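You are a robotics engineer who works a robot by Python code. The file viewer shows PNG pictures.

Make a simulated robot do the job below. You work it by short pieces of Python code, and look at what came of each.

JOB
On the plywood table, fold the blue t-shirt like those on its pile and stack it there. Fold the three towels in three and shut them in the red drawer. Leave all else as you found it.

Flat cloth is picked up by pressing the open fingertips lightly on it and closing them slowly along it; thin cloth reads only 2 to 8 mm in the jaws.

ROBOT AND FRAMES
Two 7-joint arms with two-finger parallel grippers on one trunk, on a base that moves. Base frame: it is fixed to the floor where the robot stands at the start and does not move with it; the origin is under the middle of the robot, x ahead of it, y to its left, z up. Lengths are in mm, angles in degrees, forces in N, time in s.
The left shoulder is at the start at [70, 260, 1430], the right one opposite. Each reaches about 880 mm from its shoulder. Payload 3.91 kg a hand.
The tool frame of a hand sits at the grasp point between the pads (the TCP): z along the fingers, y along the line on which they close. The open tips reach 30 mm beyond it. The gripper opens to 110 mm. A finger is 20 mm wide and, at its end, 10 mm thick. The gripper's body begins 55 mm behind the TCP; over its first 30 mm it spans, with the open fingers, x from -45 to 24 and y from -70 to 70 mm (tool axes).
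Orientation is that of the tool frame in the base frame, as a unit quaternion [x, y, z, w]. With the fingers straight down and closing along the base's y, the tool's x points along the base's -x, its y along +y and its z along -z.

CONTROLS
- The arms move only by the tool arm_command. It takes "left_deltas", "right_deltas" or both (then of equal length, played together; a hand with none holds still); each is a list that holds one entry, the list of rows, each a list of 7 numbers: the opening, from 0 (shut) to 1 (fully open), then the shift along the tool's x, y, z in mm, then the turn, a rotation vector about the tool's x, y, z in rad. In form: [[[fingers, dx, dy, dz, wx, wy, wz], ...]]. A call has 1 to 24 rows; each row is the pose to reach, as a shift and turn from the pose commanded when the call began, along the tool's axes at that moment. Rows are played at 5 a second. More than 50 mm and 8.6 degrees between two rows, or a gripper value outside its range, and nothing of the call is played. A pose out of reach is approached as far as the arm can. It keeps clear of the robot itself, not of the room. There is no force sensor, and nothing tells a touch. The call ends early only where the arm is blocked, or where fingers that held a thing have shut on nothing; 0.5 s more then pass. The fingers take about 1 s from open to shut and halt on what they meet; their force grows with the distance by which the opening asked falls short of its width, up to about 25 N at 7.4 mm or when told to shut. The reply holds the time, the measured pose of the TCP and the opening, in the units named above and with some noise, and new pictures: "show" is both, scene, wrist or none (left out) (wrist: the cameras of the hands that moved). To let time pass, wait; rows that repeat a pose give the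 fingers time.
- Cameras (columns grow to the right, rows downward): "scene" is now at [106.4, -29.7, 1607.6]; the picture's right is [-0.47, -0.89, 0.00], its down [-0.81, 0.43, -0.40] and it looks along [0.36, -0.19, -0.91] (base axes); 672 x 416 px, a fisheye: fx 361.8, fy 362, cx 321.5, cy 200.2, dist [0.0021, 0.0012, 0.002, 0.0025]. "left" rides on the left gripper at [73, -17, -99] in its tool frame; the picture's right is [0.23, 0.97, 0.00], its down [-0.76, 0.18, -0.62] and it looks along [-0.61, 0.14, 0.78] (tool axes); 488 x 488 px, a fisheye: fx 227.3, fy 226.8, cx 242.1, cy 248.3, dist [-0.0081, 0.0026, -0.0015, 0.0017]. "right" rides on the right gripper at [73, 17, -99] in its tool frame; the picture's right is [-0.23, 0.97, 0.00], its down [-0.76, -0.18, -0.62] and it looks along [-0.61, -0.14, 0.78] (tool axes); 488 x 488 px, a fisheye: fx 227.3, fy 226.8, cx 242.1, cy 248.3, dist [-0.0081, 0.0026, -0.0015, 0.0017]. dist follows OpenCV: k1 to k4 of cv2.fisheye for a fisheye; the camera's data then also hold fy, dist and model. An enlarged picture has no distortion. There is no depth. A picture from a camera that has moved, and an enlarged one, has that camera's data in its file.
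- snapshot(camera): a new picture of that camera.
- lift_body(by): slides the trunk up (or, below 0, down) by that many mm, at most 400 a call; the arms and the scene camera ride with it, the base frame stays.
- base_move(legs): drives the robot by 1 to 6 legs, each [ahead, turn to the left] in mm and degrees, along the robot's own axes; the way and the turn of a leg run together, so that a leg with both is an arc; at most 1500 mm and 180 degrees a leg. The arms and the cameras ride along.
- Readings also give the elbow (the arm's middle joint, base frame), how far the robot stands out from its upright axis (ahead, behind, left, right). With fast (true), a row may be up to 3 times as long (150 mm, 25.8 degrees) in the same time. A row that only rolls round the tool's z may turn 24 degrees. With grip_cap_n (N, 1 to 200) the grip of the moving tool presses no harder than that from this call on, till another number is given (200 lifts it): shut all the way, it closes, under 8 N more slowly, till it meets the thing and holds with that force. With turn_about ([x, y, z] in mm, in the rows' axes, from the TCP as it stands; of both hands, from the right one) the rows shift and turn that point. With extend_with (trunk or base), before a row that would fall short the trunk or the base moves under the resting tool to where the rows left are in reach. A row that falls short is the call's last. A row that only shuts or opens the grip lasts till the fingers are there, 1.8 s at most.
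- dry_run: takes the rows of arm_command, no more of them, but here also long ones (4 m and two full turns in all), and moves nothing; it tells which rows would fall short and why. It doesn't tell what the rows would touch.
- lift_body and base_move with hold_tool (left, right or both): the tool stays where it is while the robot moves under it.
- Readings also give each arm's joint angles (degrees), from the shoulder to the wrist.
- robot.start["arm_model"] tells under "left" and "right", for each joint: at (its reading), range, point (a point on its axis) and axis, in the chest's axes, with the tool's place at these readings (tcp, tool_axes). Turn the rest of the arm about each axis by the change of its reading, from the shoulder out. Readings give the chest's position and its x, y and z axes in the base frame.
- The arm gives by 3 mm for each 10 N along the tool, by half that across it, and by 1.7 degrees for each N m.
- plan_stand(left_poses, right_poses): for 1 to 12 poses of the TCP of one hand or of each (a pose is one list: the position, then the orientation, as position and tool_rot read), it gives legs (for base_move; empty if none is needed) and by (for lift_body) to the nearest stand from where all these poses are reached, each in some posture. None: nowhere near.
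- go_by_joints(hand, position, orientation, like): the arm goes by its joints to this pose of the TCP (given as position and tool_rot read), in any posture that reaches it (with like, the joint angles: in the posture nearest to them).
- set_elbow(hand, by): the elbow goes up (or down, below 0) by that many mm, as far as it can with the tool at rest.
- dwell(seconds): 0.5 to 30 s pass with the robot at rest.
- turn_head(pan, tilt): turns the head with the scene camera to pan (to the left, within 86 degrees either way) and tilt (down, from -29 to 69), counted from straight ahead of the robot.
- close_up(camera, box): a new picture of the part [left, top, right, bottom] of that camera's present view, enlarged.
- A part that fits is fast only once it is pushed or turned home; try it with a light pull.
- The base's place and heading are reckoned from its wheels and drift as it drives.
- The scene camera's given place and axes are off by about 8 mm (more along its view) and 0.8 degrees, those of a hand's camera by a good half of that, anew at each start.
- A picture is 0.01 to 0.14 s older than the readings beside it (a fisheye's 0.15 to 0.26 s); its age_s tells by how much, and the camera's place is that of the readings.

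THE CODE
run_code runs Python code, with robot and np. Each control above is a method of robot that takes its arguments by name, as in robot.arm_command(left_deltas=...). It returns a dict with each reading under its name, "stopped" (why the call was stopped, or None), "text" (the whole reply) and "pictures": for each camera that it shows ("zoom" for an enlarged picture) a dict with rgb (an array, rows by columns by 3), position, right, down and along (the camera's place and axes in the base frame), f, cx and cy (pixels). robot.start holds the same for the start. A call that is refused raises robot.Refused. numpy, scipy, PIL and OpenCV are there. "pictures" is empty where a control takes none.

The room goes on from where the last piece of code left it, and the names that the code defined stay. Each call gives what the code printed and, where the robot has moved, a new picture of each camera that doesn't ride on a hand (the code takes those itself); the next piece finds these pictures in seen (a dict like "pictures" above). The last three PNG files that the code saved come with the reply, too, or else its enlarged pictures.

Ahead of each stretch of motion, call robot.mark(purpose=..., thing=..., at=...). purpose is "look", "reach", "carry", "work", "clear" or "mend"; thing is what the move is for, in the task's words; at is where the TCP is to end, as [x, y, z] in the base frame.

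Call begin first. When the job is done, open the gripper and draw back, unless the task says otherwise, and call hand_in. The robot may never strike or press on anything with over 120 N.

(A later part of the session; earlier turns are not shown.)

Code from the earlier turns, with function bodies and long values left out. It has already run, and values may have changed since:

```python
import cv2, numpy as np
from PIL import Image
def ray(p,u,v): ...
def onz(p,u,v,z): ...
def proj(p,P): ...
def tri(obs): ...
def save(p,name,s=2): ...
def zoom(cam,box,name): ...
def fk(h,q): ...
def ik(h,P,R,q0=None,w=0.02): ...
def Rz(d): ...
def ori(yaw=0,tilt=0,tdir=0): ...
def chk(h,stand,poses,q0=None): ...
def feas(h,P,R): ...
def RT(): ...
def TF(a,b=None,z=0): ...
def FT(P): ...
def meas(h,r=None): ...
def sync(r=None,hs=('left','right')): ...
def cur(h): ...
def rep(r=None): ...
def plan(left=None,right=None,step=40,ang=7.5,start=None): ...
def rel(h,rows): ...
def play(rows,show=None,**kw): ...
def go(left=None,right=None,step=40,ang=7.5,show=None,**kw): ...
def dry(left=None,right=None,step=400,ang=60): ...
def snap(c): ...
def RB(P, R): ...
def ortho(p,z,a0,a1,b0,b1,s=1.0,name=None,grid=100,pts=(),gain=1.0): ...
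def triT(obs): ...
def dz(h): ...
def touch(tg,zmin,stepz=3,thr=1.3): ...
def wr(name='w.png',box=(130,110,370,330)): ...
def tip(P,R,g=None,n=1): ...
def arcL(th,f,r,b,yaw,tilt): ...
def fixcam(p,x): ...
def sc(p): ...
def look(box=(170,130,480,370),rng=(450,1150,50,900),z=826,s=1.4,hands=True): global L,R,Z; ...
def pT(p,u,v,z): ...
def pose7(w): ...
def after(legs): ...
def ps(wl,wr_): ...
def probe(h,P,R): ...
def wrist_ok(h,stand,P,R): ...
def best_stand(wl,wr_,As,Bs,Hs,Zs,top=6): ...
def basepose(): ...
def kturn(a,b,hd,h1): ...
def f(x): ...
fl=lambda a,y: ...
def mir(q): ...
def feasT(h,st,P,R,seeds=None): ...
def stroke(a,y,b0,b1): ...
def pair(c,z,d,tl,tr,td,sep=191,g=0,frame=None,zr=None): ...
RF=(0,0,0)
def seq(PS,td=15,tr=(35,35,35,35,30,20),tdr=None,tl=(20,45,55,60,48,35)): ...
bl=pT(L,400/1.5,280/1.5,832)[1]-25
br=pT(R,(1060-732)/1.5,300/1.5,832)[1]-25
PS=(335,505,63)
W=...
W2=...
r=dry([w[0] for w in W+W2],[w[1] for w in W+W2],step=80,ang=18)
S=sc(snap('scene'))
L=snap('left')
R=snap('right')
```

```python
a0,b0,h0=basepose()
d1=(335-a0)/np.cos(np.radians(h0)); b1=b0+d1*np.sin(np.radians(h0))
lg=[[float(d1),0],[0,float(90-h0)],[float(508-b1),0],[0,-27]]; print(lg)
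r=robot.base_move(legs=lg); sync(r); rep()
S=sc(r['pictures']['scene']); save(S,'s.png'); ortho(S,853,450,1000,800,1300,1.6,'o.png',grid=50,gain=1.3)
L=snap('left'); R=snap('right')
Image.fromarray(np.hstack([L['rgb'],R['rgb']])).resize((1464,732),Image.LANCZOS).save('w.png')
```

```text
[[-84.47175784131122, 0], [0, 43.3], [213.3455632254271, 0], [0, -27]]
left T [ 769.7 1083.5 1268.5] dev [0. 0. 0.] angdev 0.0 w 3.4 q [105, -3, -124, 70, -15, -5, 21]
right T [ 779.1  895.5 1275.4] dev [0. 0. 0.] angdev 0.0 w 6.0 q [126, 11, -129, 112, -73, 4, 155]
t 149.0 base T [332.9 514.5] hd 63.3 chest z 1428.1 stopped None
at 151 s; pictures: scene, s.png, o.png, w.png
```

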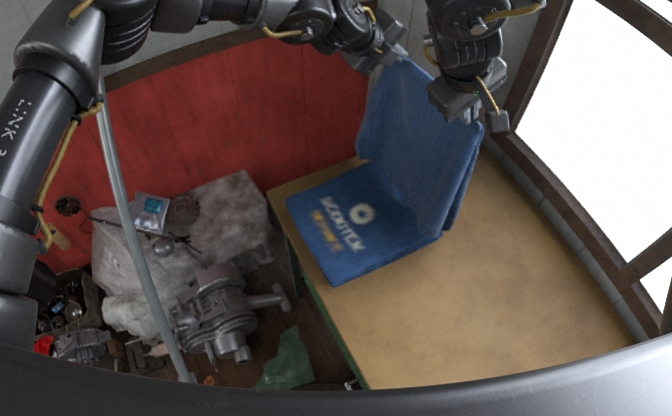

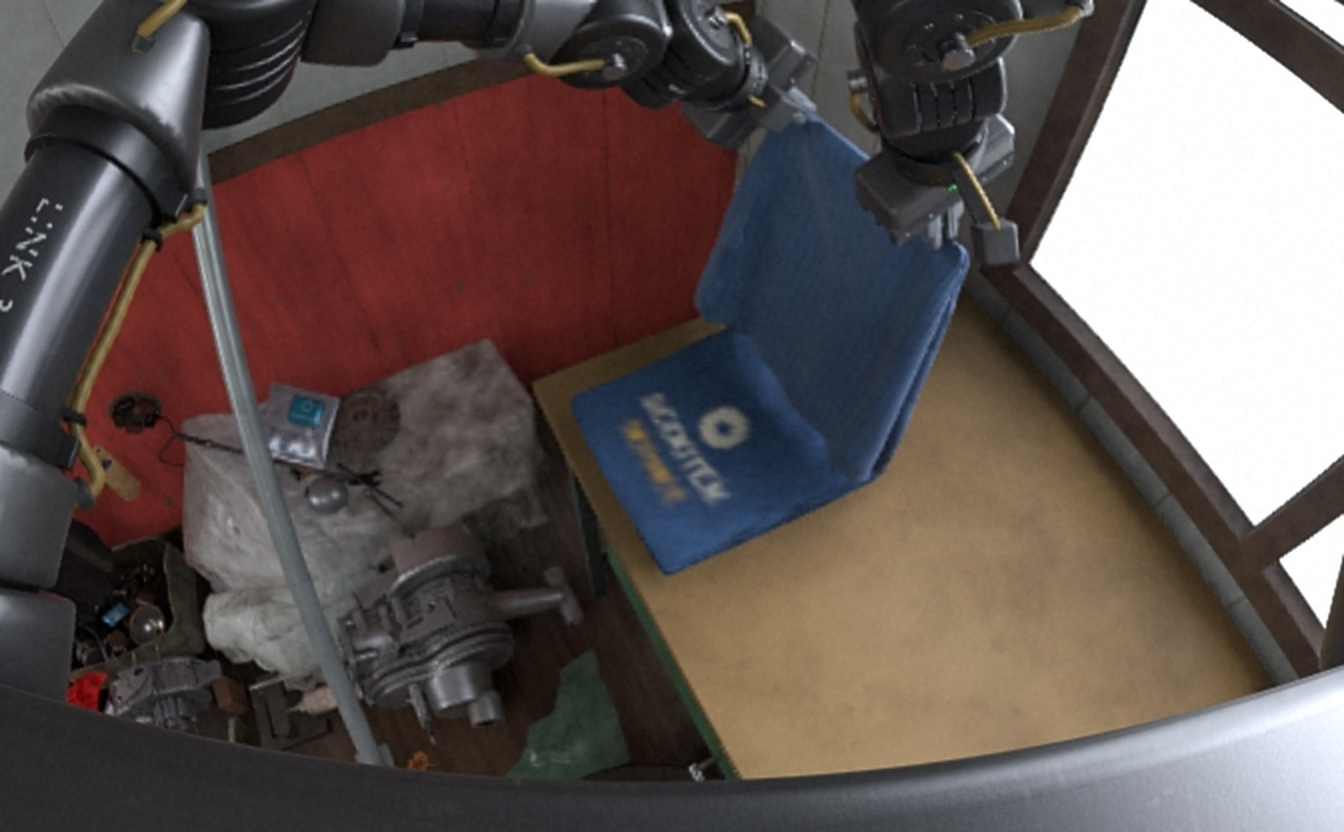

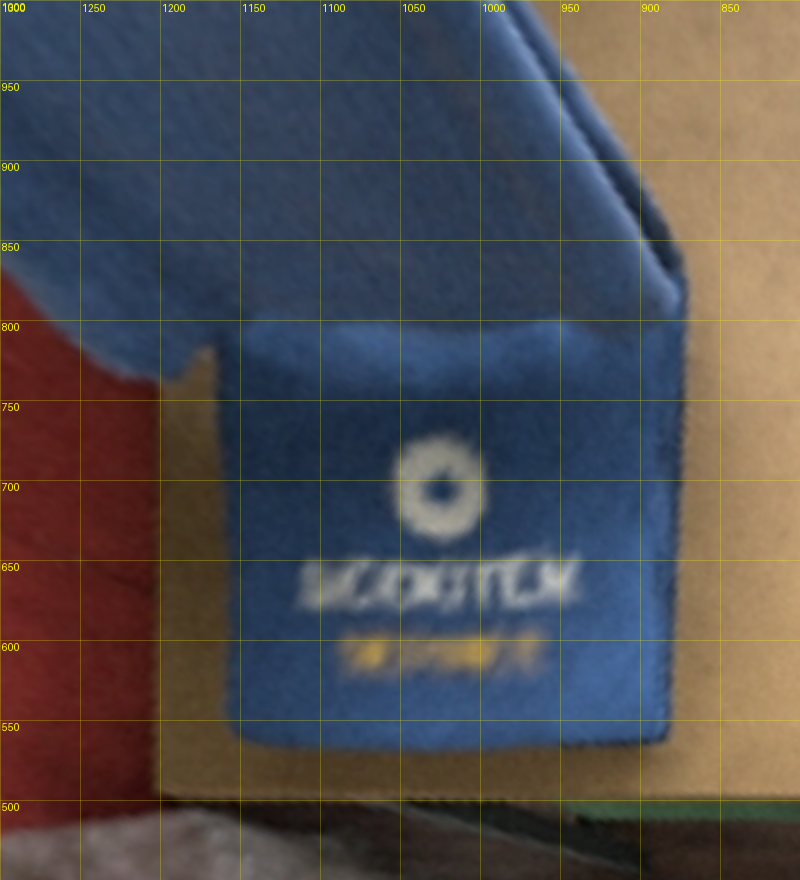

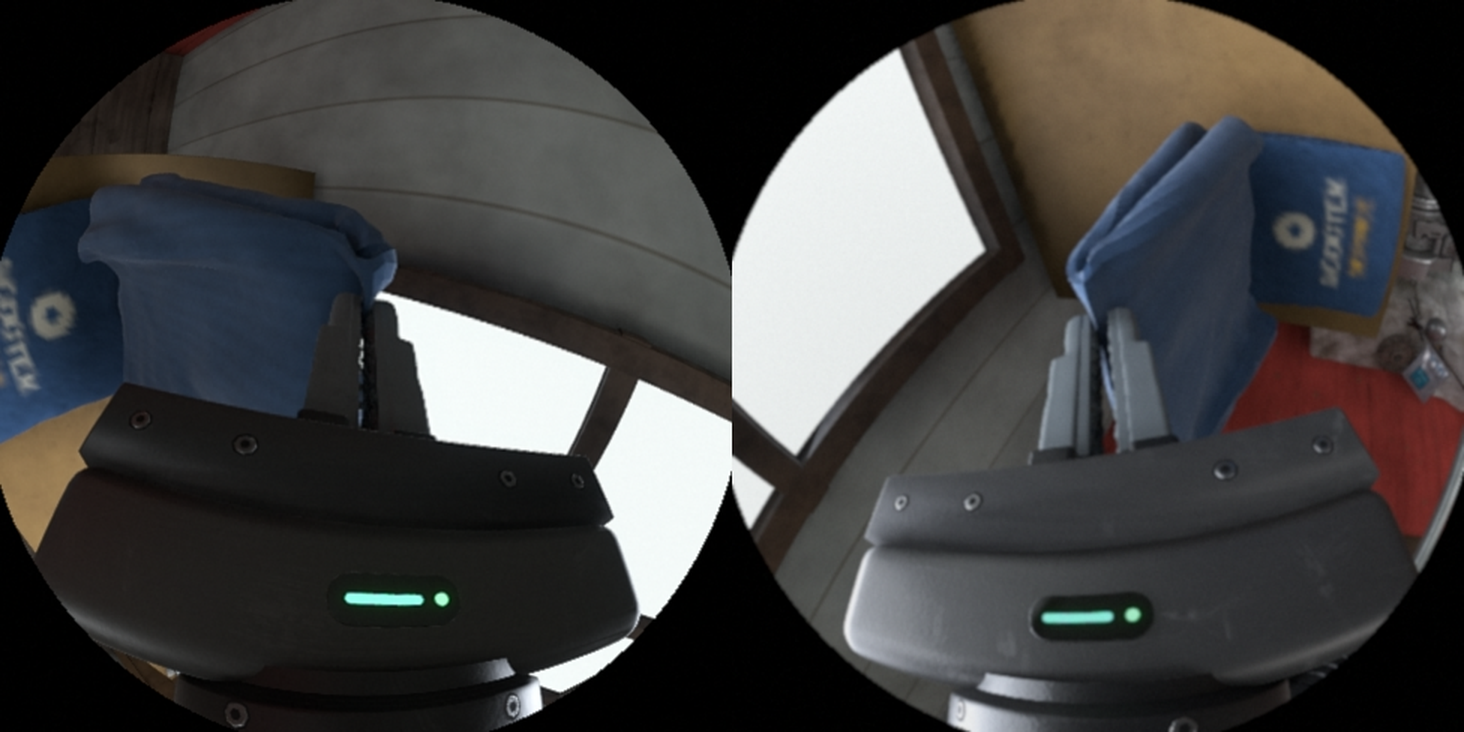

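```python
print('hem R',triT([(S,856/2,478/2),(R,(1243-732)/1.5,125/1.5)]),'shoulder R',triT([(S,882/2,472/2),(R,(1192-732)/1.5,124/1.5)]))
print('hem L',triT([(S,708/2,318/2),(L,86/1.5,248/1.5)]), triT([(S,708/2,318/2),(R,(1275-732)/1.5,322/1.5)]))
for h in('left','right'):
    P,R_=cur(h); print(h,P+30*R_[:,2])
```

```text
hem R (array([760.8, 860.2, 931.4]), array([3.7, 3.7])) shoulder R (array([834. , 869.2, 863.7]), array([0.8, 0.8]))
hem L (array([ 729.2, 1113.3,  956.5]), array([11.4, 11.4])) (array([ 720.5, 1122. ,  953.7]), array([3.5, 3.5]))
left [ 793.4 1089.8 1251.3]
right [ 793.5  899.3 1249.4]
at 151 s; pictures: none, as the robot has not moved
```

```python
bc=1026
def lay(a0,tl0,td):
    P=[(a0,1245,tl0,30),(a0,1205,tl0,30),(a0-20,1170,tl0,30),(815,1158,55,30),(745,1128,50,28),(680,1075,45,26),(620,1000,42,22),(575,932,38,18),(552,885,35,15)]
    wl=[pair((a,bc),z,90,tl,tr,td,sep=190)[0] for a,z,tl,tr in P]; wr_=[pair((a,bc),z,90,tl,tr,15,sep=190)[1] for a,z,tl,tr in P]
    return wl,wr_
for a0,tl0,td in [(900,62,20),(900,70,20),(890,62,20),(880,60,18)]:
    wl,wr_=lay(a0,tl0,td); print(a0,tl0,td,end=' '); r=dry(wl,wr_,step=45,ang=8)
```

```text
900 62 20 left hand would fall short: row 3, 4 (row 3: joint 2 at its end (1 is at the shoulder); short by 4.0 mm and 0.0 degrees; another posture of the arm reaches the last pose; with extend_with the robot looks for a place from which the rows are in reach)
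900 70 20 every row is in reach
890 62 20 every row is in reach
880 60 18 every row is in reach
at 152 s; pictures: scene
```

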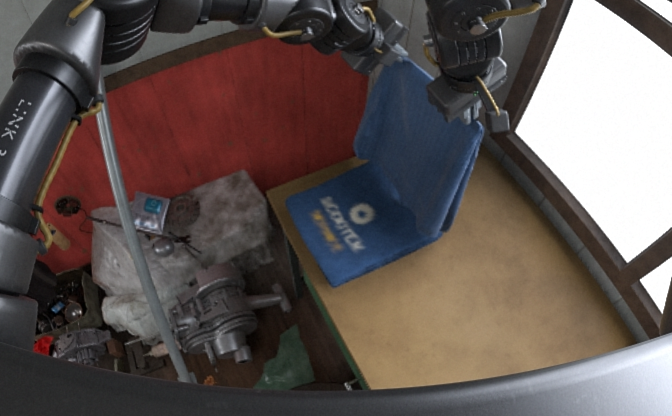

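```python
wl,wr_=lay(894,64,20)
go(wl[:5],wr_[:5],step=22,ang=5)
S=sc(snap('scene')); save(S,'s.png')
L=snap('left'); R=snap('right')
Image.fromarray(np.hstack([L['rgb'],R['rgb']])).resize((1464,732),Image.LANCZOS).save('w.png')
Z=sc(zoom('scene',[280,110,500,310],'z.png'))
```

```text
left T [ 722.2 1113.5 1147.7] dev [-1.2  0.4  0.4] angdev 0.2 w 3.4 q [91, 2, -118, 68, -19, -12, 5]
right T [ 730.5  927.6 1154.2] dev [-0.9  0.3 -0.3] angdev 0.3 w 6.0 q [108, 3, -127, 102, -74, -6, 159]
t 156.0 base T [332.9 514.5] hd 63.3 chest z 1428.6 stopped None
at 157 s; pictures: scene, s.png, w.png, z.png
```

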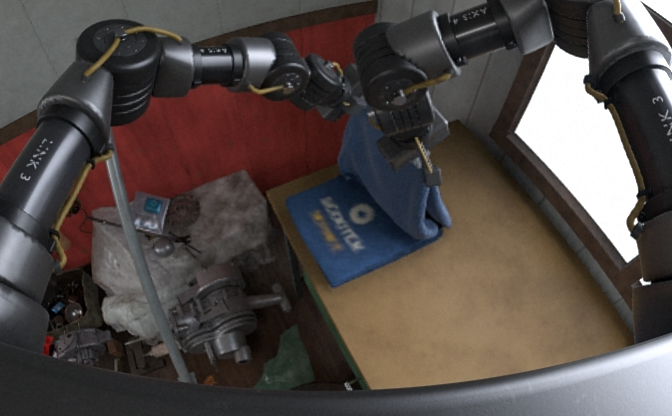

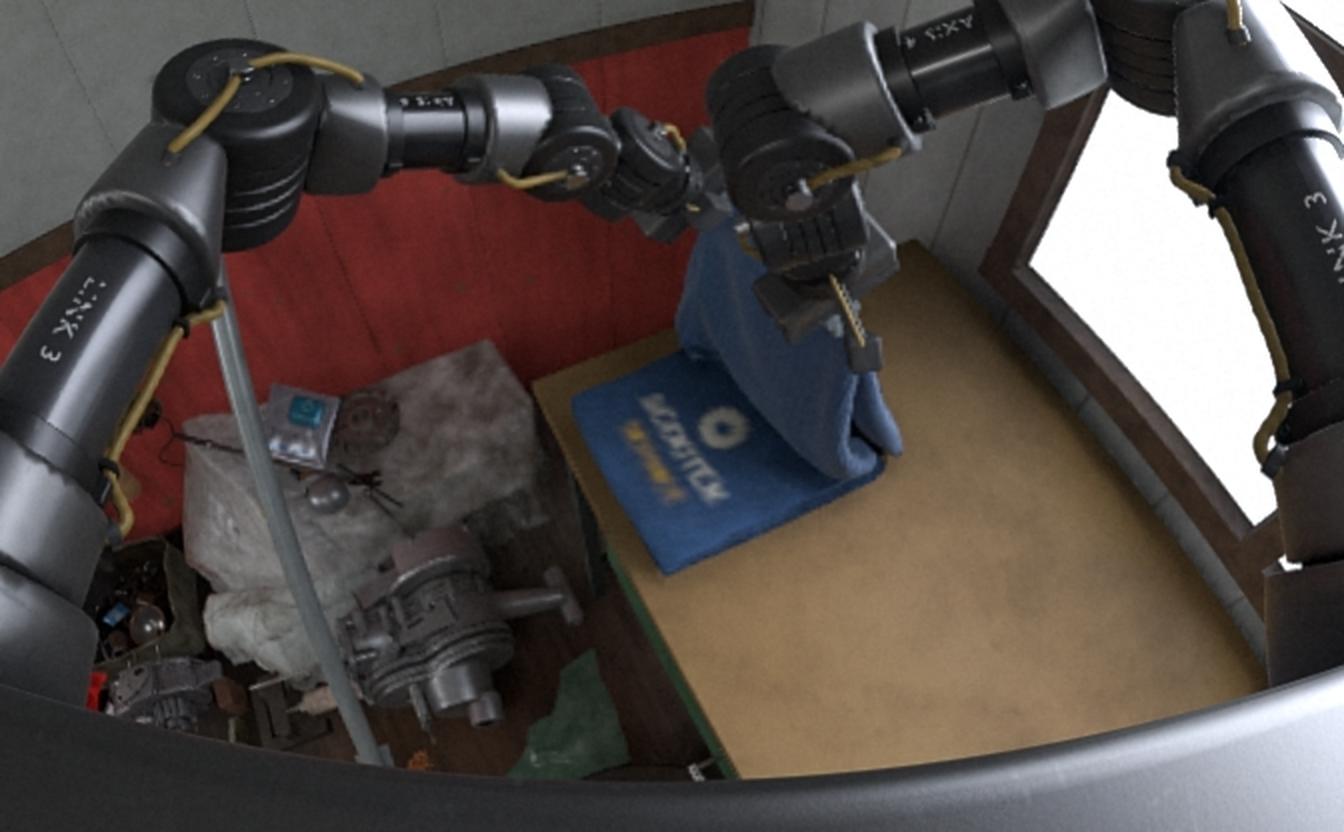

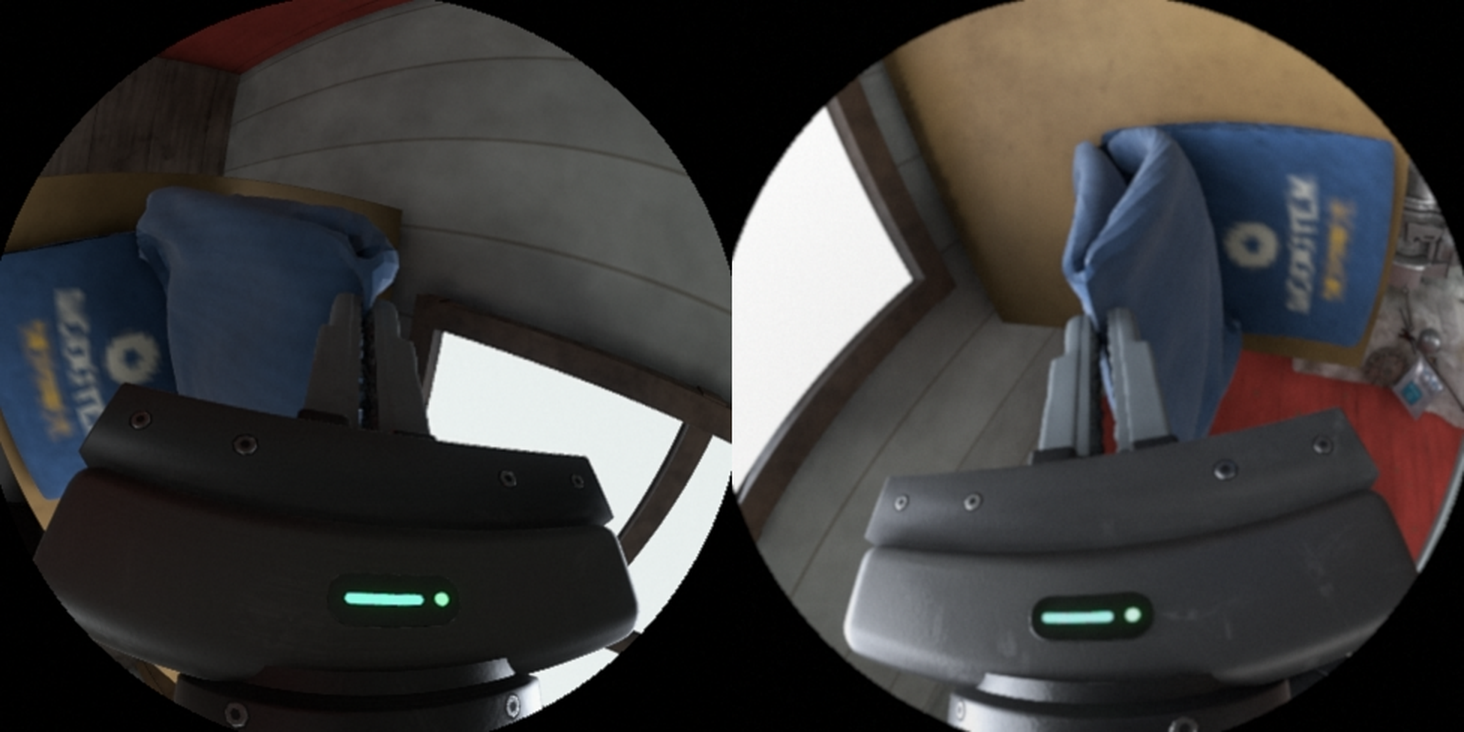

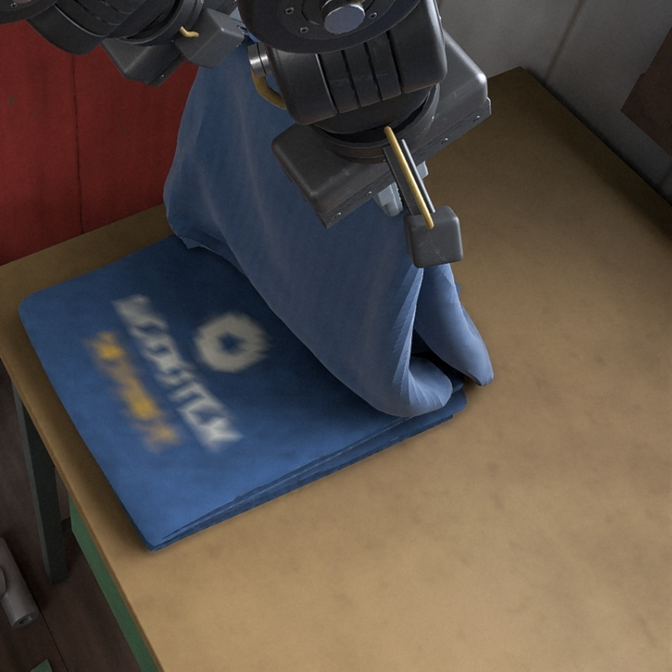

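```python
print('left hem contact',pT(Z,187,247,855),'mid',pT(Z,280,325,856),'right',pT(Z,410,417,856),pT(Z,450,400,858),'front end',pT(Z,487,385,845))
print('L cam',pT(L,140/1.5,250/1.5,856),pT(L,165/1.5,290/1.5,856))
print('R cam',pT(R,(1240-732)/1.5,322/1.5,856),pT(R,(1110-732)/1.5,135/1.5,858))
zl=zoom('left',[60,90,220,250],'zl.png'); zr=zoom('right',[200,60,380,240],'zr.png'); zs=zoom('scene',[315,140,385,210],'zs.png')
```

```text
left hem contact [ 712.3 1136.2  855. ] mid [ 743.6 1016.8  856. ] right [792.5 884.4 856. ] [832.5 881.5 858. ] front end [878.9 883.1 845. ]
L cam [ 717.1 1141.6  856. ] [ 744.8 1096.3  856. ]
R cam [ 713.4 1145.2  856. ] [843.4 885.8 858. ]
at 157 s; pictures: zl.png, zr.png, zs.png
```

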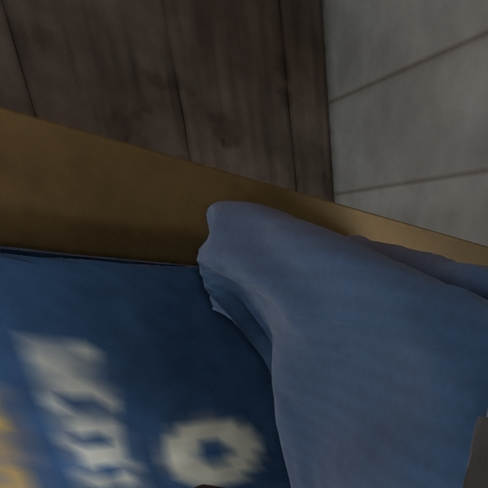

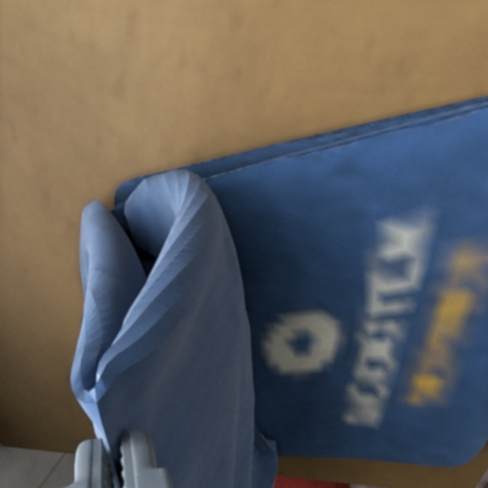

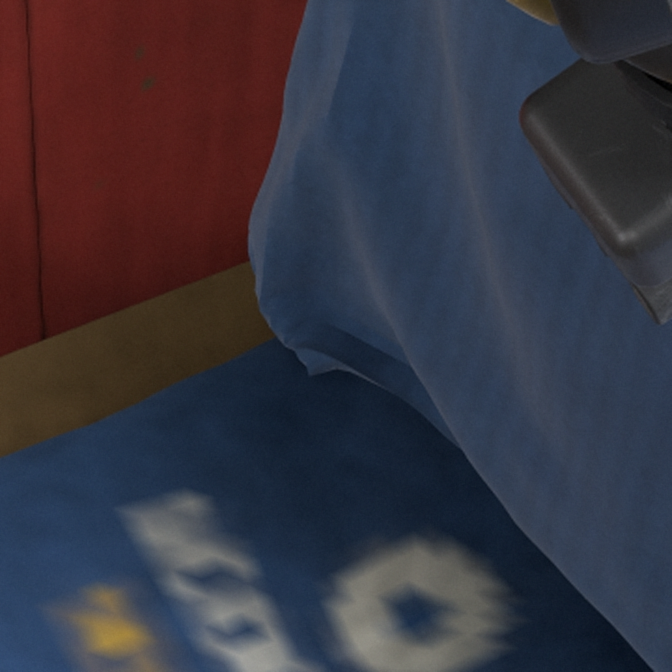

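```python
zs=sc(zs)
print('corner',triT([(zs,310,373),(zl,213,311)]),triT([(zs,310,373),(zr,274,440)]))
print('lobe',triT([(zs,250,235),(zl,209,207)]),triT([(zs,258,290),(zl,198,258)]))
print('join',triT([(zs,412,368),(zl,272,372)]))
Image.fromarray(np.hstack([np.clip(zl['rgb']*2.2,0,255).astype(np.uint8),np.clip(zr['rgb']*1.5,0,255).astype(np.uint8)])).resize((1464,732),Image.LANCZOS).save('w.png')
```

```text
corner (array([ 714.1, 1134. ,  856.2]), array([1.9, 1.9])) (array([ 714.3, 1138.1,  855.6]), array([3.2, 3.2]))
lobe (array([ 720.7, 1197.5,  868.3]), array([1., 1.])) (array([ 707.8, 1166.8,  874.4]), array([1.4, 1.4]))
join (array([ 734.3, 1096.2,  890.9]), array([2.1, 2.1]))
at 157 s; pictures: w.png
```

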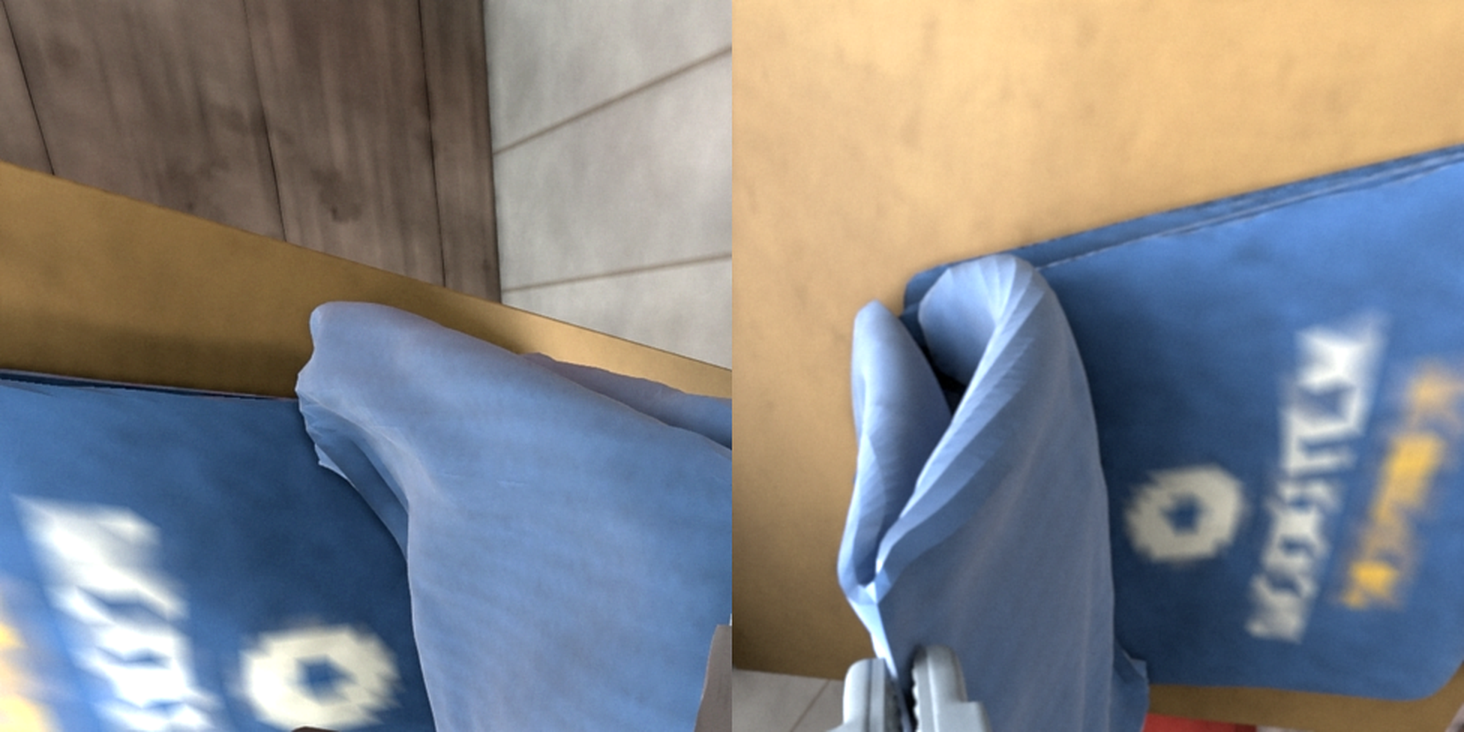

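```python
def pr(a,zl_,zr_,tl,tr,td=20,b=bc): return pair((a,b),zl_,90,tl,tr,td,sep=190)[0],pair((a,b),zr_,90,tl,tr,15,sep=190)[1]
W=[pr(810,1162,1162,56,30,b=1024),pr(890,1162,1175,64,30,b=1022)]
r=dry([w[0] for w in W],[w[1] for w in W],step=25,ang=6)
if 'every row' in r['text']:
    robot.mark(purpose='mend',thing='blue t-shirt',at=TF(865,1110,1130).tolist())
    go([w[0] for w in W],[w[1] for w in W],step=22,ang=5)
    r=robot.lift_body(by=-42); sync(r); rep()
    L=snap('left'); R=snap('right')
    Image.fromarray(np.clip(np.hstack([L['rgb'],R['rgb']])*1.6,0,255).astype(np.uint8)).resize((1464,732),Image.LANCZOS).save('w.png')
    Z=sc(zoom('scene',[300,110,500,310],'z.png'))
```

```text
left hand would fall short: row 7 (row 7: joint 2 at its end (1 is at the shoulder); short by 3.0 mm and 0.0 degrees; the last pose is in reach with the trunk moved by -50.0 mm; with extend_with the robot looks for a place from which the rows are in reach)
at 157 s; pictures: scene
```

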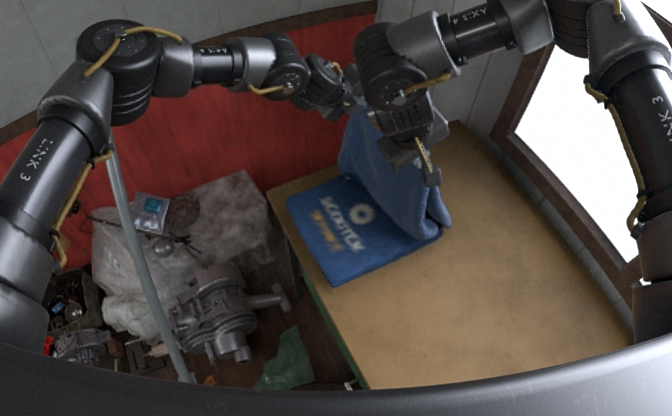

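```python
W=[pr(810,1165,1165,56,30,b=1022),pr(890,1180,1192,66,30,b=1018)]
r=dry([w[0] for w in W],[w[1] for w in W],step=25,ang=6)
if 'every row' in r['text']:
    robot.mark(purpose='mend',thing='blue t-shirt',at=TF(865,1105,1130).tolist())
    go([w[0] for w in W],[w[1] for w in W],step=22,ang=5)
    r=robot.lift_body(by=-60); sync(r); rep()
    L=snap('left'); R=snap('right')
    Image.fromarray(np.clip(np.hstack([L['rgb'],R['rgb']])*1.6,0,255).astype(np.uint8)).resize((1464,732),Image.LANCZOS).save('w.png')
    Z=sc(zoom('scene',[300,110,500,310],'z.png'))
```

```text
every row is in reach
left T [ 862.  1103.8 1193. ] dev [-2.3  0.2  0.8] angdev 0.2 w 3.4 q [82, -20, -116, 28, -7, -1, -2]
right T [ 873.4  919.4 1218.9] dev [-2.1  0.3  0.9] angdev 0.2 w 6.0 q [117, 19, -133, 99, -70, -5, 138]
t 160.0 base T [332.9 514.5] hd 63.3 chest z 1428.1 stopped None
left T [ 861.4 1104.  1134.2] dev [0. 0. 0.] angdev 0.0 w 3.4 q [82, -20, -117, 28, -6, -1, 0]
right T [ 873.4  919.3 1159.7] dev [0. 0. 0.] angdev 0.0 w 6.0 q [117, 19, -133, 99, -70, -5, 138]
t 161.6 base T [332.9 514.5] hd 63.3 chest z 1368.9 stopped None
at 162 s; pictures: scene, w.png, z.png
```

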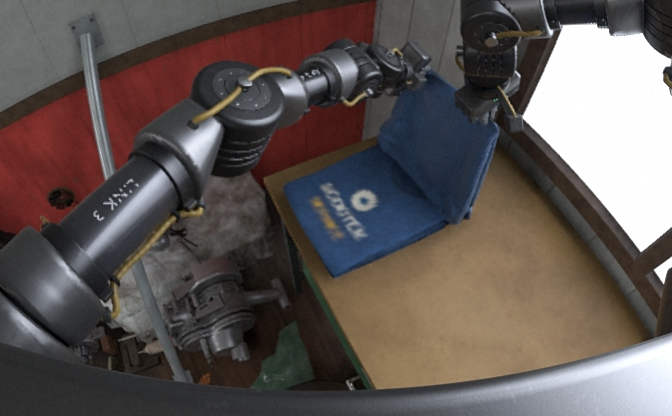

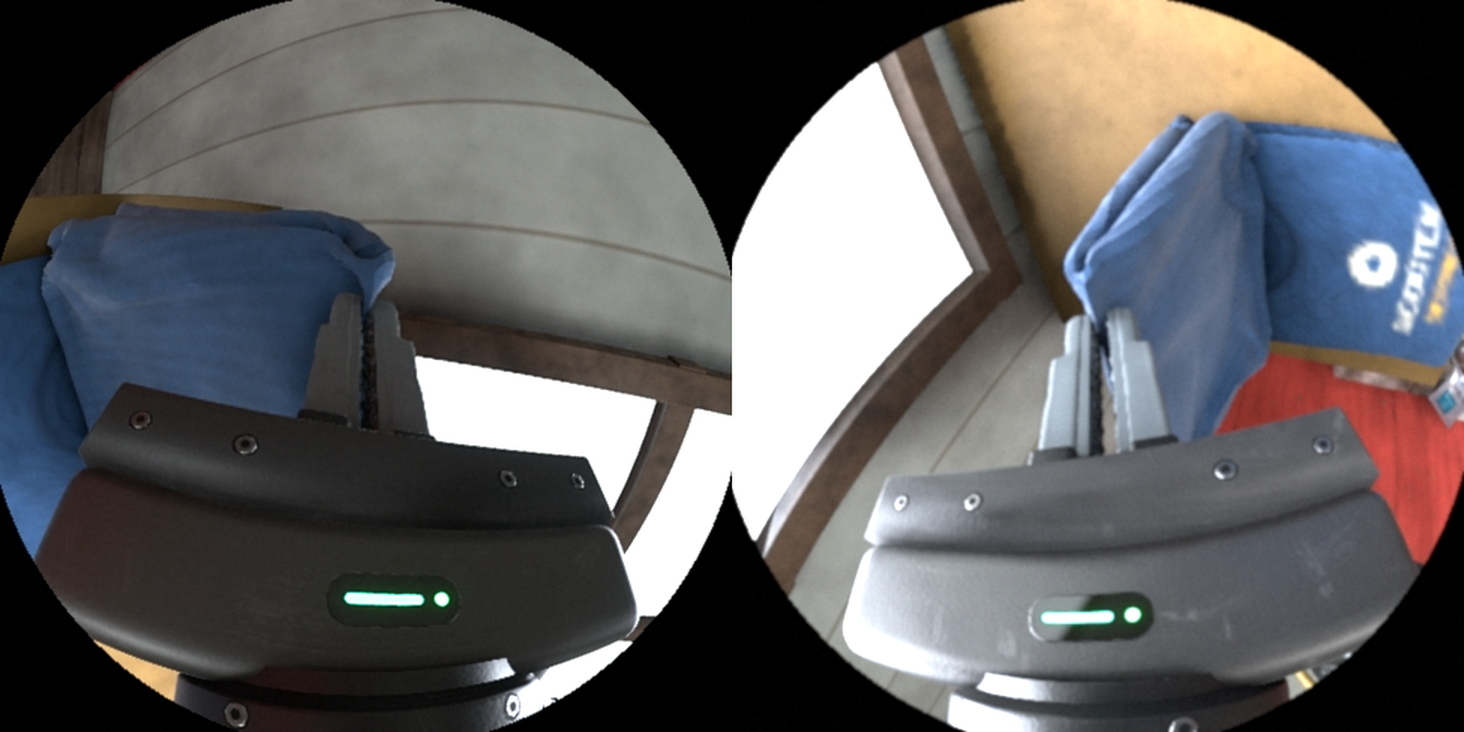

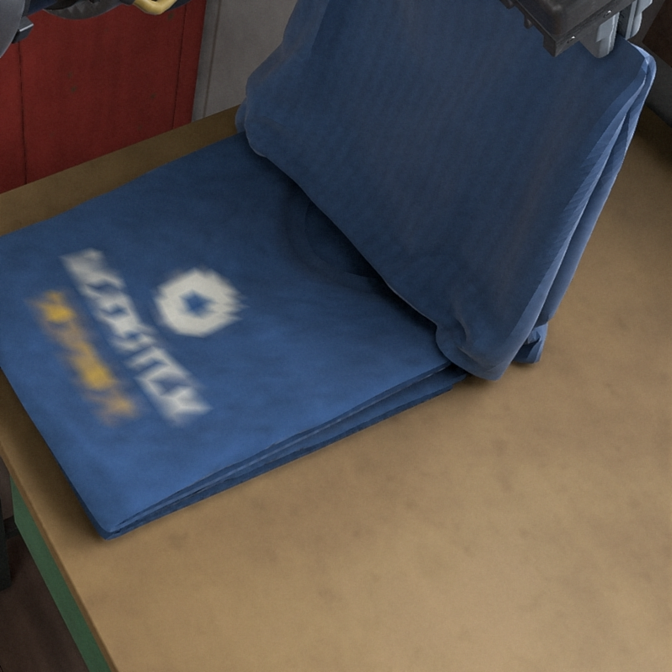

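```python
print(pT(Z,245,135,858),pT(Z,340,225,858),pT(Z,438,335,858),pT(Z,495,378,850),pT(Z,535,360,825))
robot.mark(purpose='carry',thing='blue t-shirt',at=TF(540,1117,905).tolist())
W=[pr(815,1118,1130,56,30,b=1020),pr(745,1098,1105,50,28,b=1021),pr(680,1052,1056,45,26,b=1022)]
W2=[pr(620,990,992,42,22,b=1022),pr(575,930,930,38,18,b=1022),pr(552,885,885,35,15,b=1022)]
r=dry([w[0] for w in W+W2],[w[1] for w in W+W2],step=30,ang=6)
if 'every row' in r['text']:
    go([w[0] for w in W],[w[1] for w in W],step=20,ang=5)
    L=snap('left'); R=snap('right')
    Image.fromarray(np.clip(np.hstack([L['rgb'],R['rgb']])*1.6,0,255).astype(np.uint8)).resize((1464,732),Image.LANCZOS).save('w.png')
    Z=sc(zoom('scene',[280,110,490,310],'z.png'))
```

```text
[ 822.8 1155.3  858. ] [ 838.4 1032.9  858. ] [842.5 908.7 858. ] [861.8 860.9 850. ] [917.4 867.7 825. ]
every row is in reach
left T [ 660.7 1109.4 1073.3] dev [ 0.6 -0.4  0.1] angdev 0.3 w 3.4 q [93, 9, -120, 79, -22, -13, 7]
right T [ 667.2  922.9 1083. ] dev [-0.1 -0.7  0. ] angdev 0.2 w 6.0 q [107, -4, -125, 103, -74, -3, 166]
t 165.7 base T [332.9 514.5] hd 63.3 chest z 1368.4 stopped None
at 166 s; pictures: scene, w.png, z.png
```

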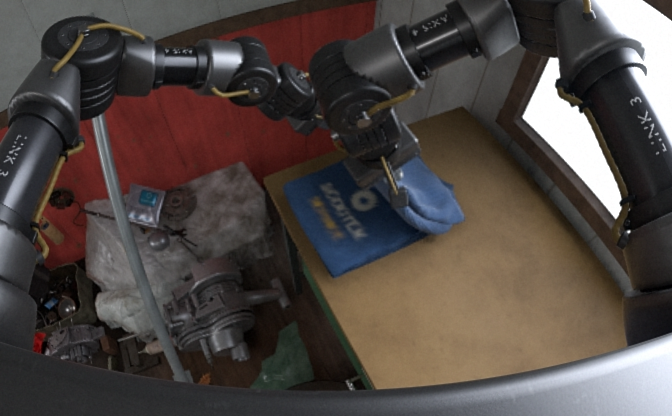

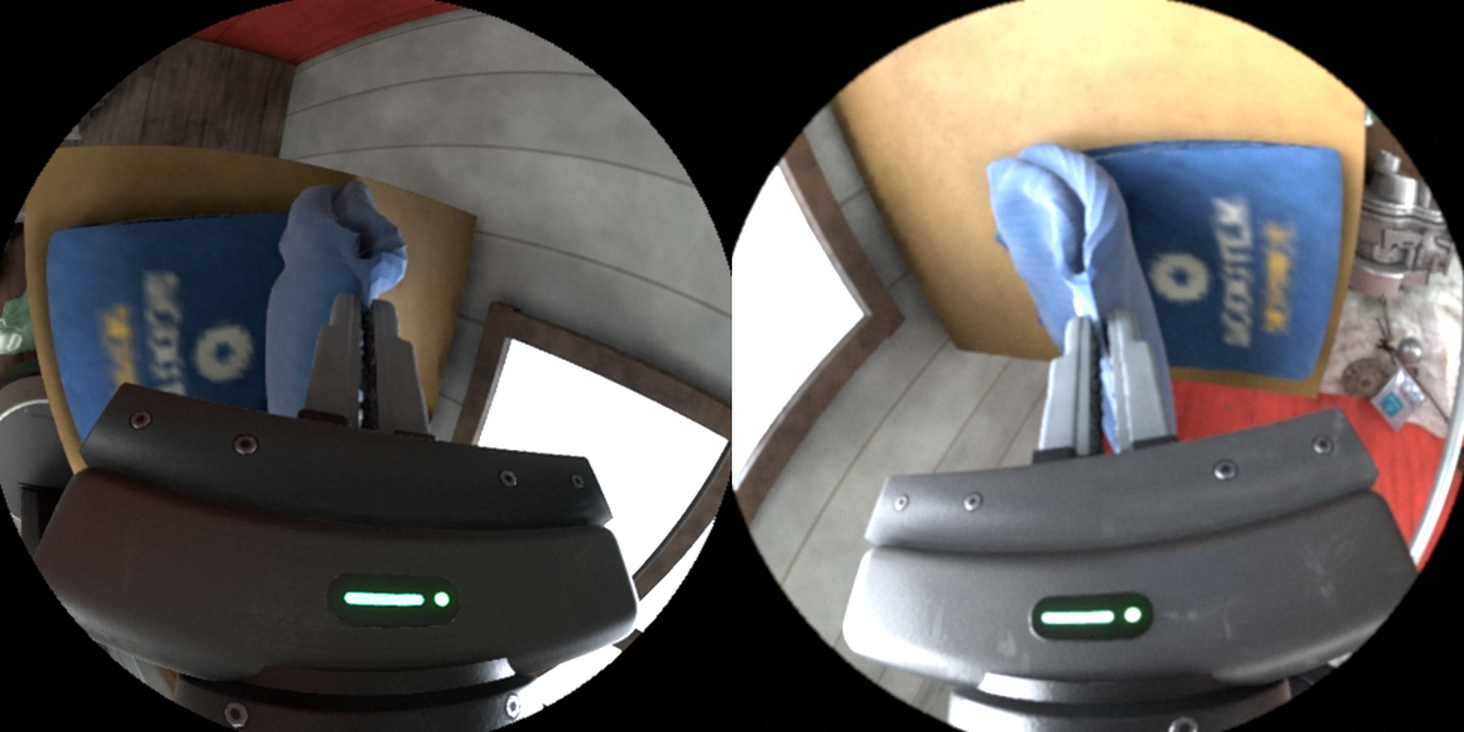

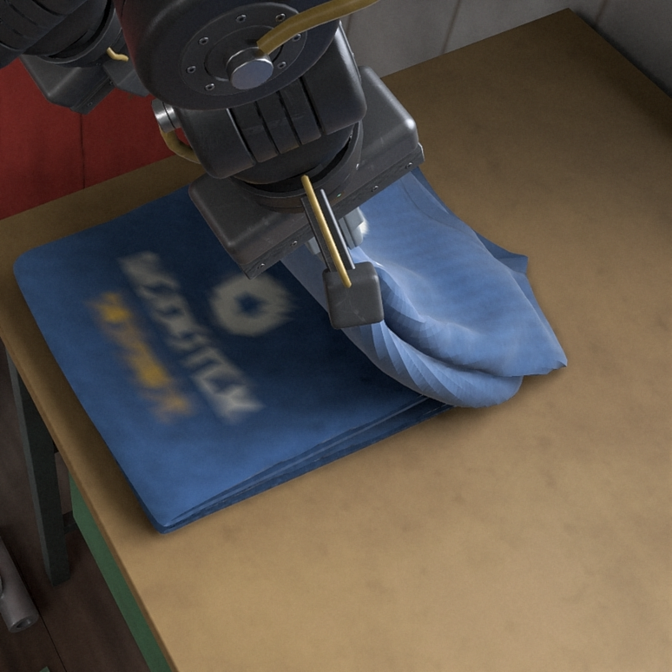

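```python
print(pT(Z,567,365,828),pT(Z,527,257,828),pT(Z,500,405,845))
W2=[pr(615,995,995,42,22,b=1024),pr(565,935,935,38,18,b=1025),pr(542,890,890,35,15,b=1025)]
r=dry([w[0] for w in W2],[w[1] for w in W2],step=20,ang=6)
if 'every row' in r['text']:
    go([w[0] for w in W2],[w[1] for w in W2],step=20,ang=5)
    look(box=(260,120,480,320),rng=(450,1000,780,1300),z=868,s=1.7)
```

```text
[903.  866.8 828. ] [945.2 968.8 828. ] [821.1 856.5 845. ]
every row is in reach
left T [ 526.2 1114.3  914.7] dev [0.3 0.2 0.1] angdev 0.1 w 3.4 q [79, 20, -124, 81, -17, -14, -7]
right T [534.5 926.9 918.7] dev [-0.  -1.1 -0.3] angdev 0.3 w 6.0 q [81, -15, -122, 79, -72, -12, 160]
t 168.9 base T [332.9 514.5] hd 63.3 chest z 1367.2 stopped None
at 169 s; pictures: scene, z.png, o.png, w.png
```

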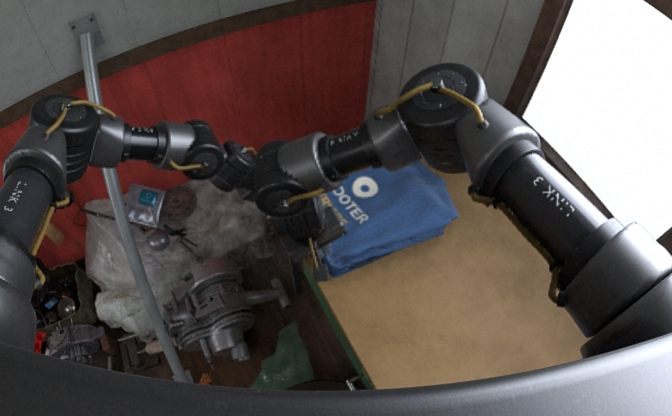

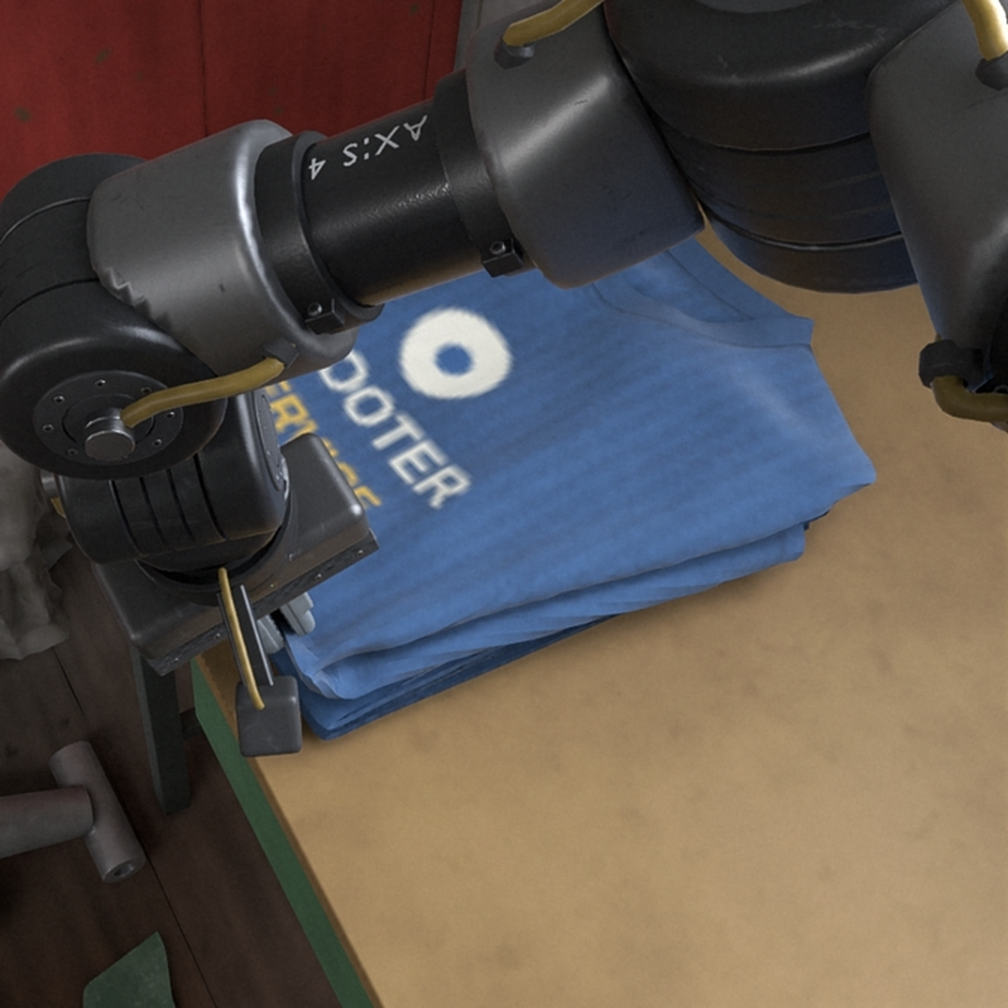

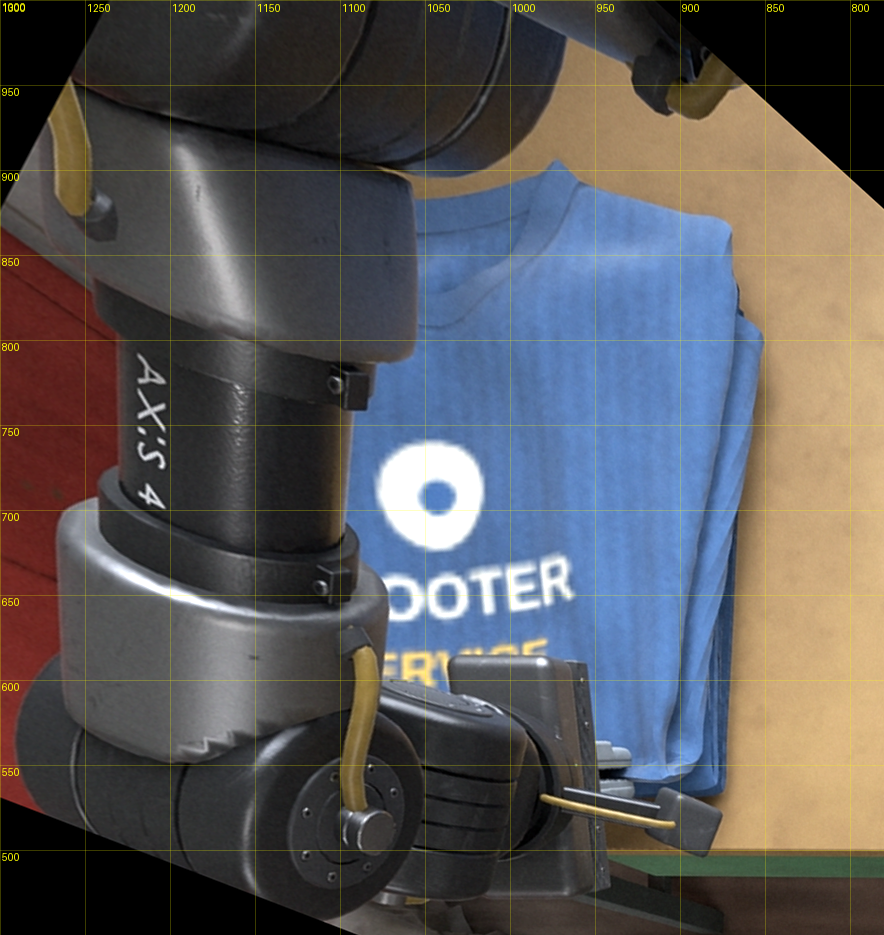

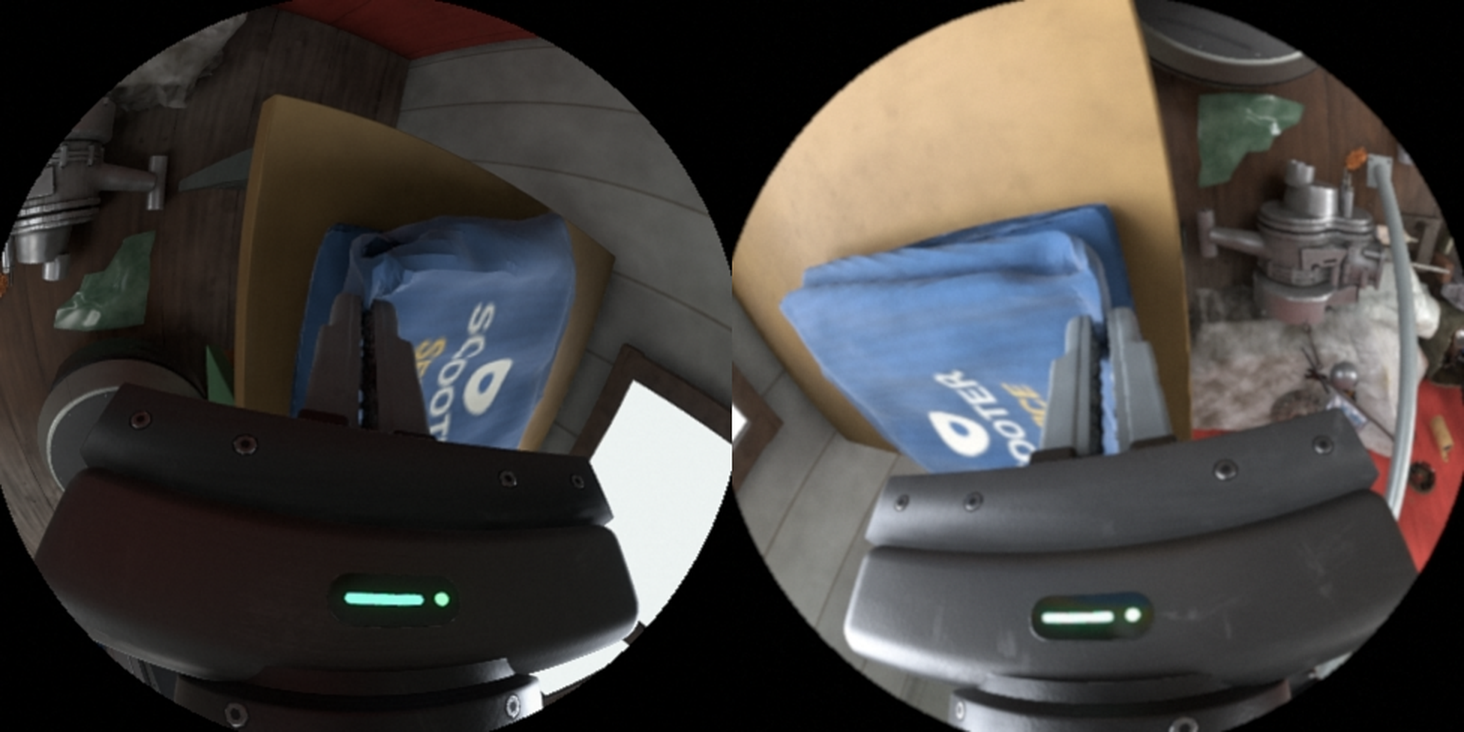

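```python
ortho(L,866,450,1000,780,1300,1.5,'ol.png',grid=50,gain=2.0)
ortho(R,866,450,1000,780,1300,1.5,'or.png',grid=50,gain=1.2)
print('R shoulder',triT([(Z,874/1.5,478/1.5),(R,(781-732)/1.5,300/1.5)]),'R hem',triT([(Z,802/1.5,553/1.5),(R,(806-732)/1.5,270/1.5)]))
zl=zoom('left',[200,110,420,330],'zl.png')
Image.fromarray(np.clip(zl['rgb']*2.2,0,255).astype(np.uint8)).resize((976,976),Image.LANCZOS).save('zl.png')
```

```text
R shoulder (array([867. , 872.3, 869.1]), array([1.4, 1.4])) R hem (array([816.7, 861.1, 848.6]), array([2.7, 2.7]))
at 169 s; pictures: ol.png, or.png, zl.png
```

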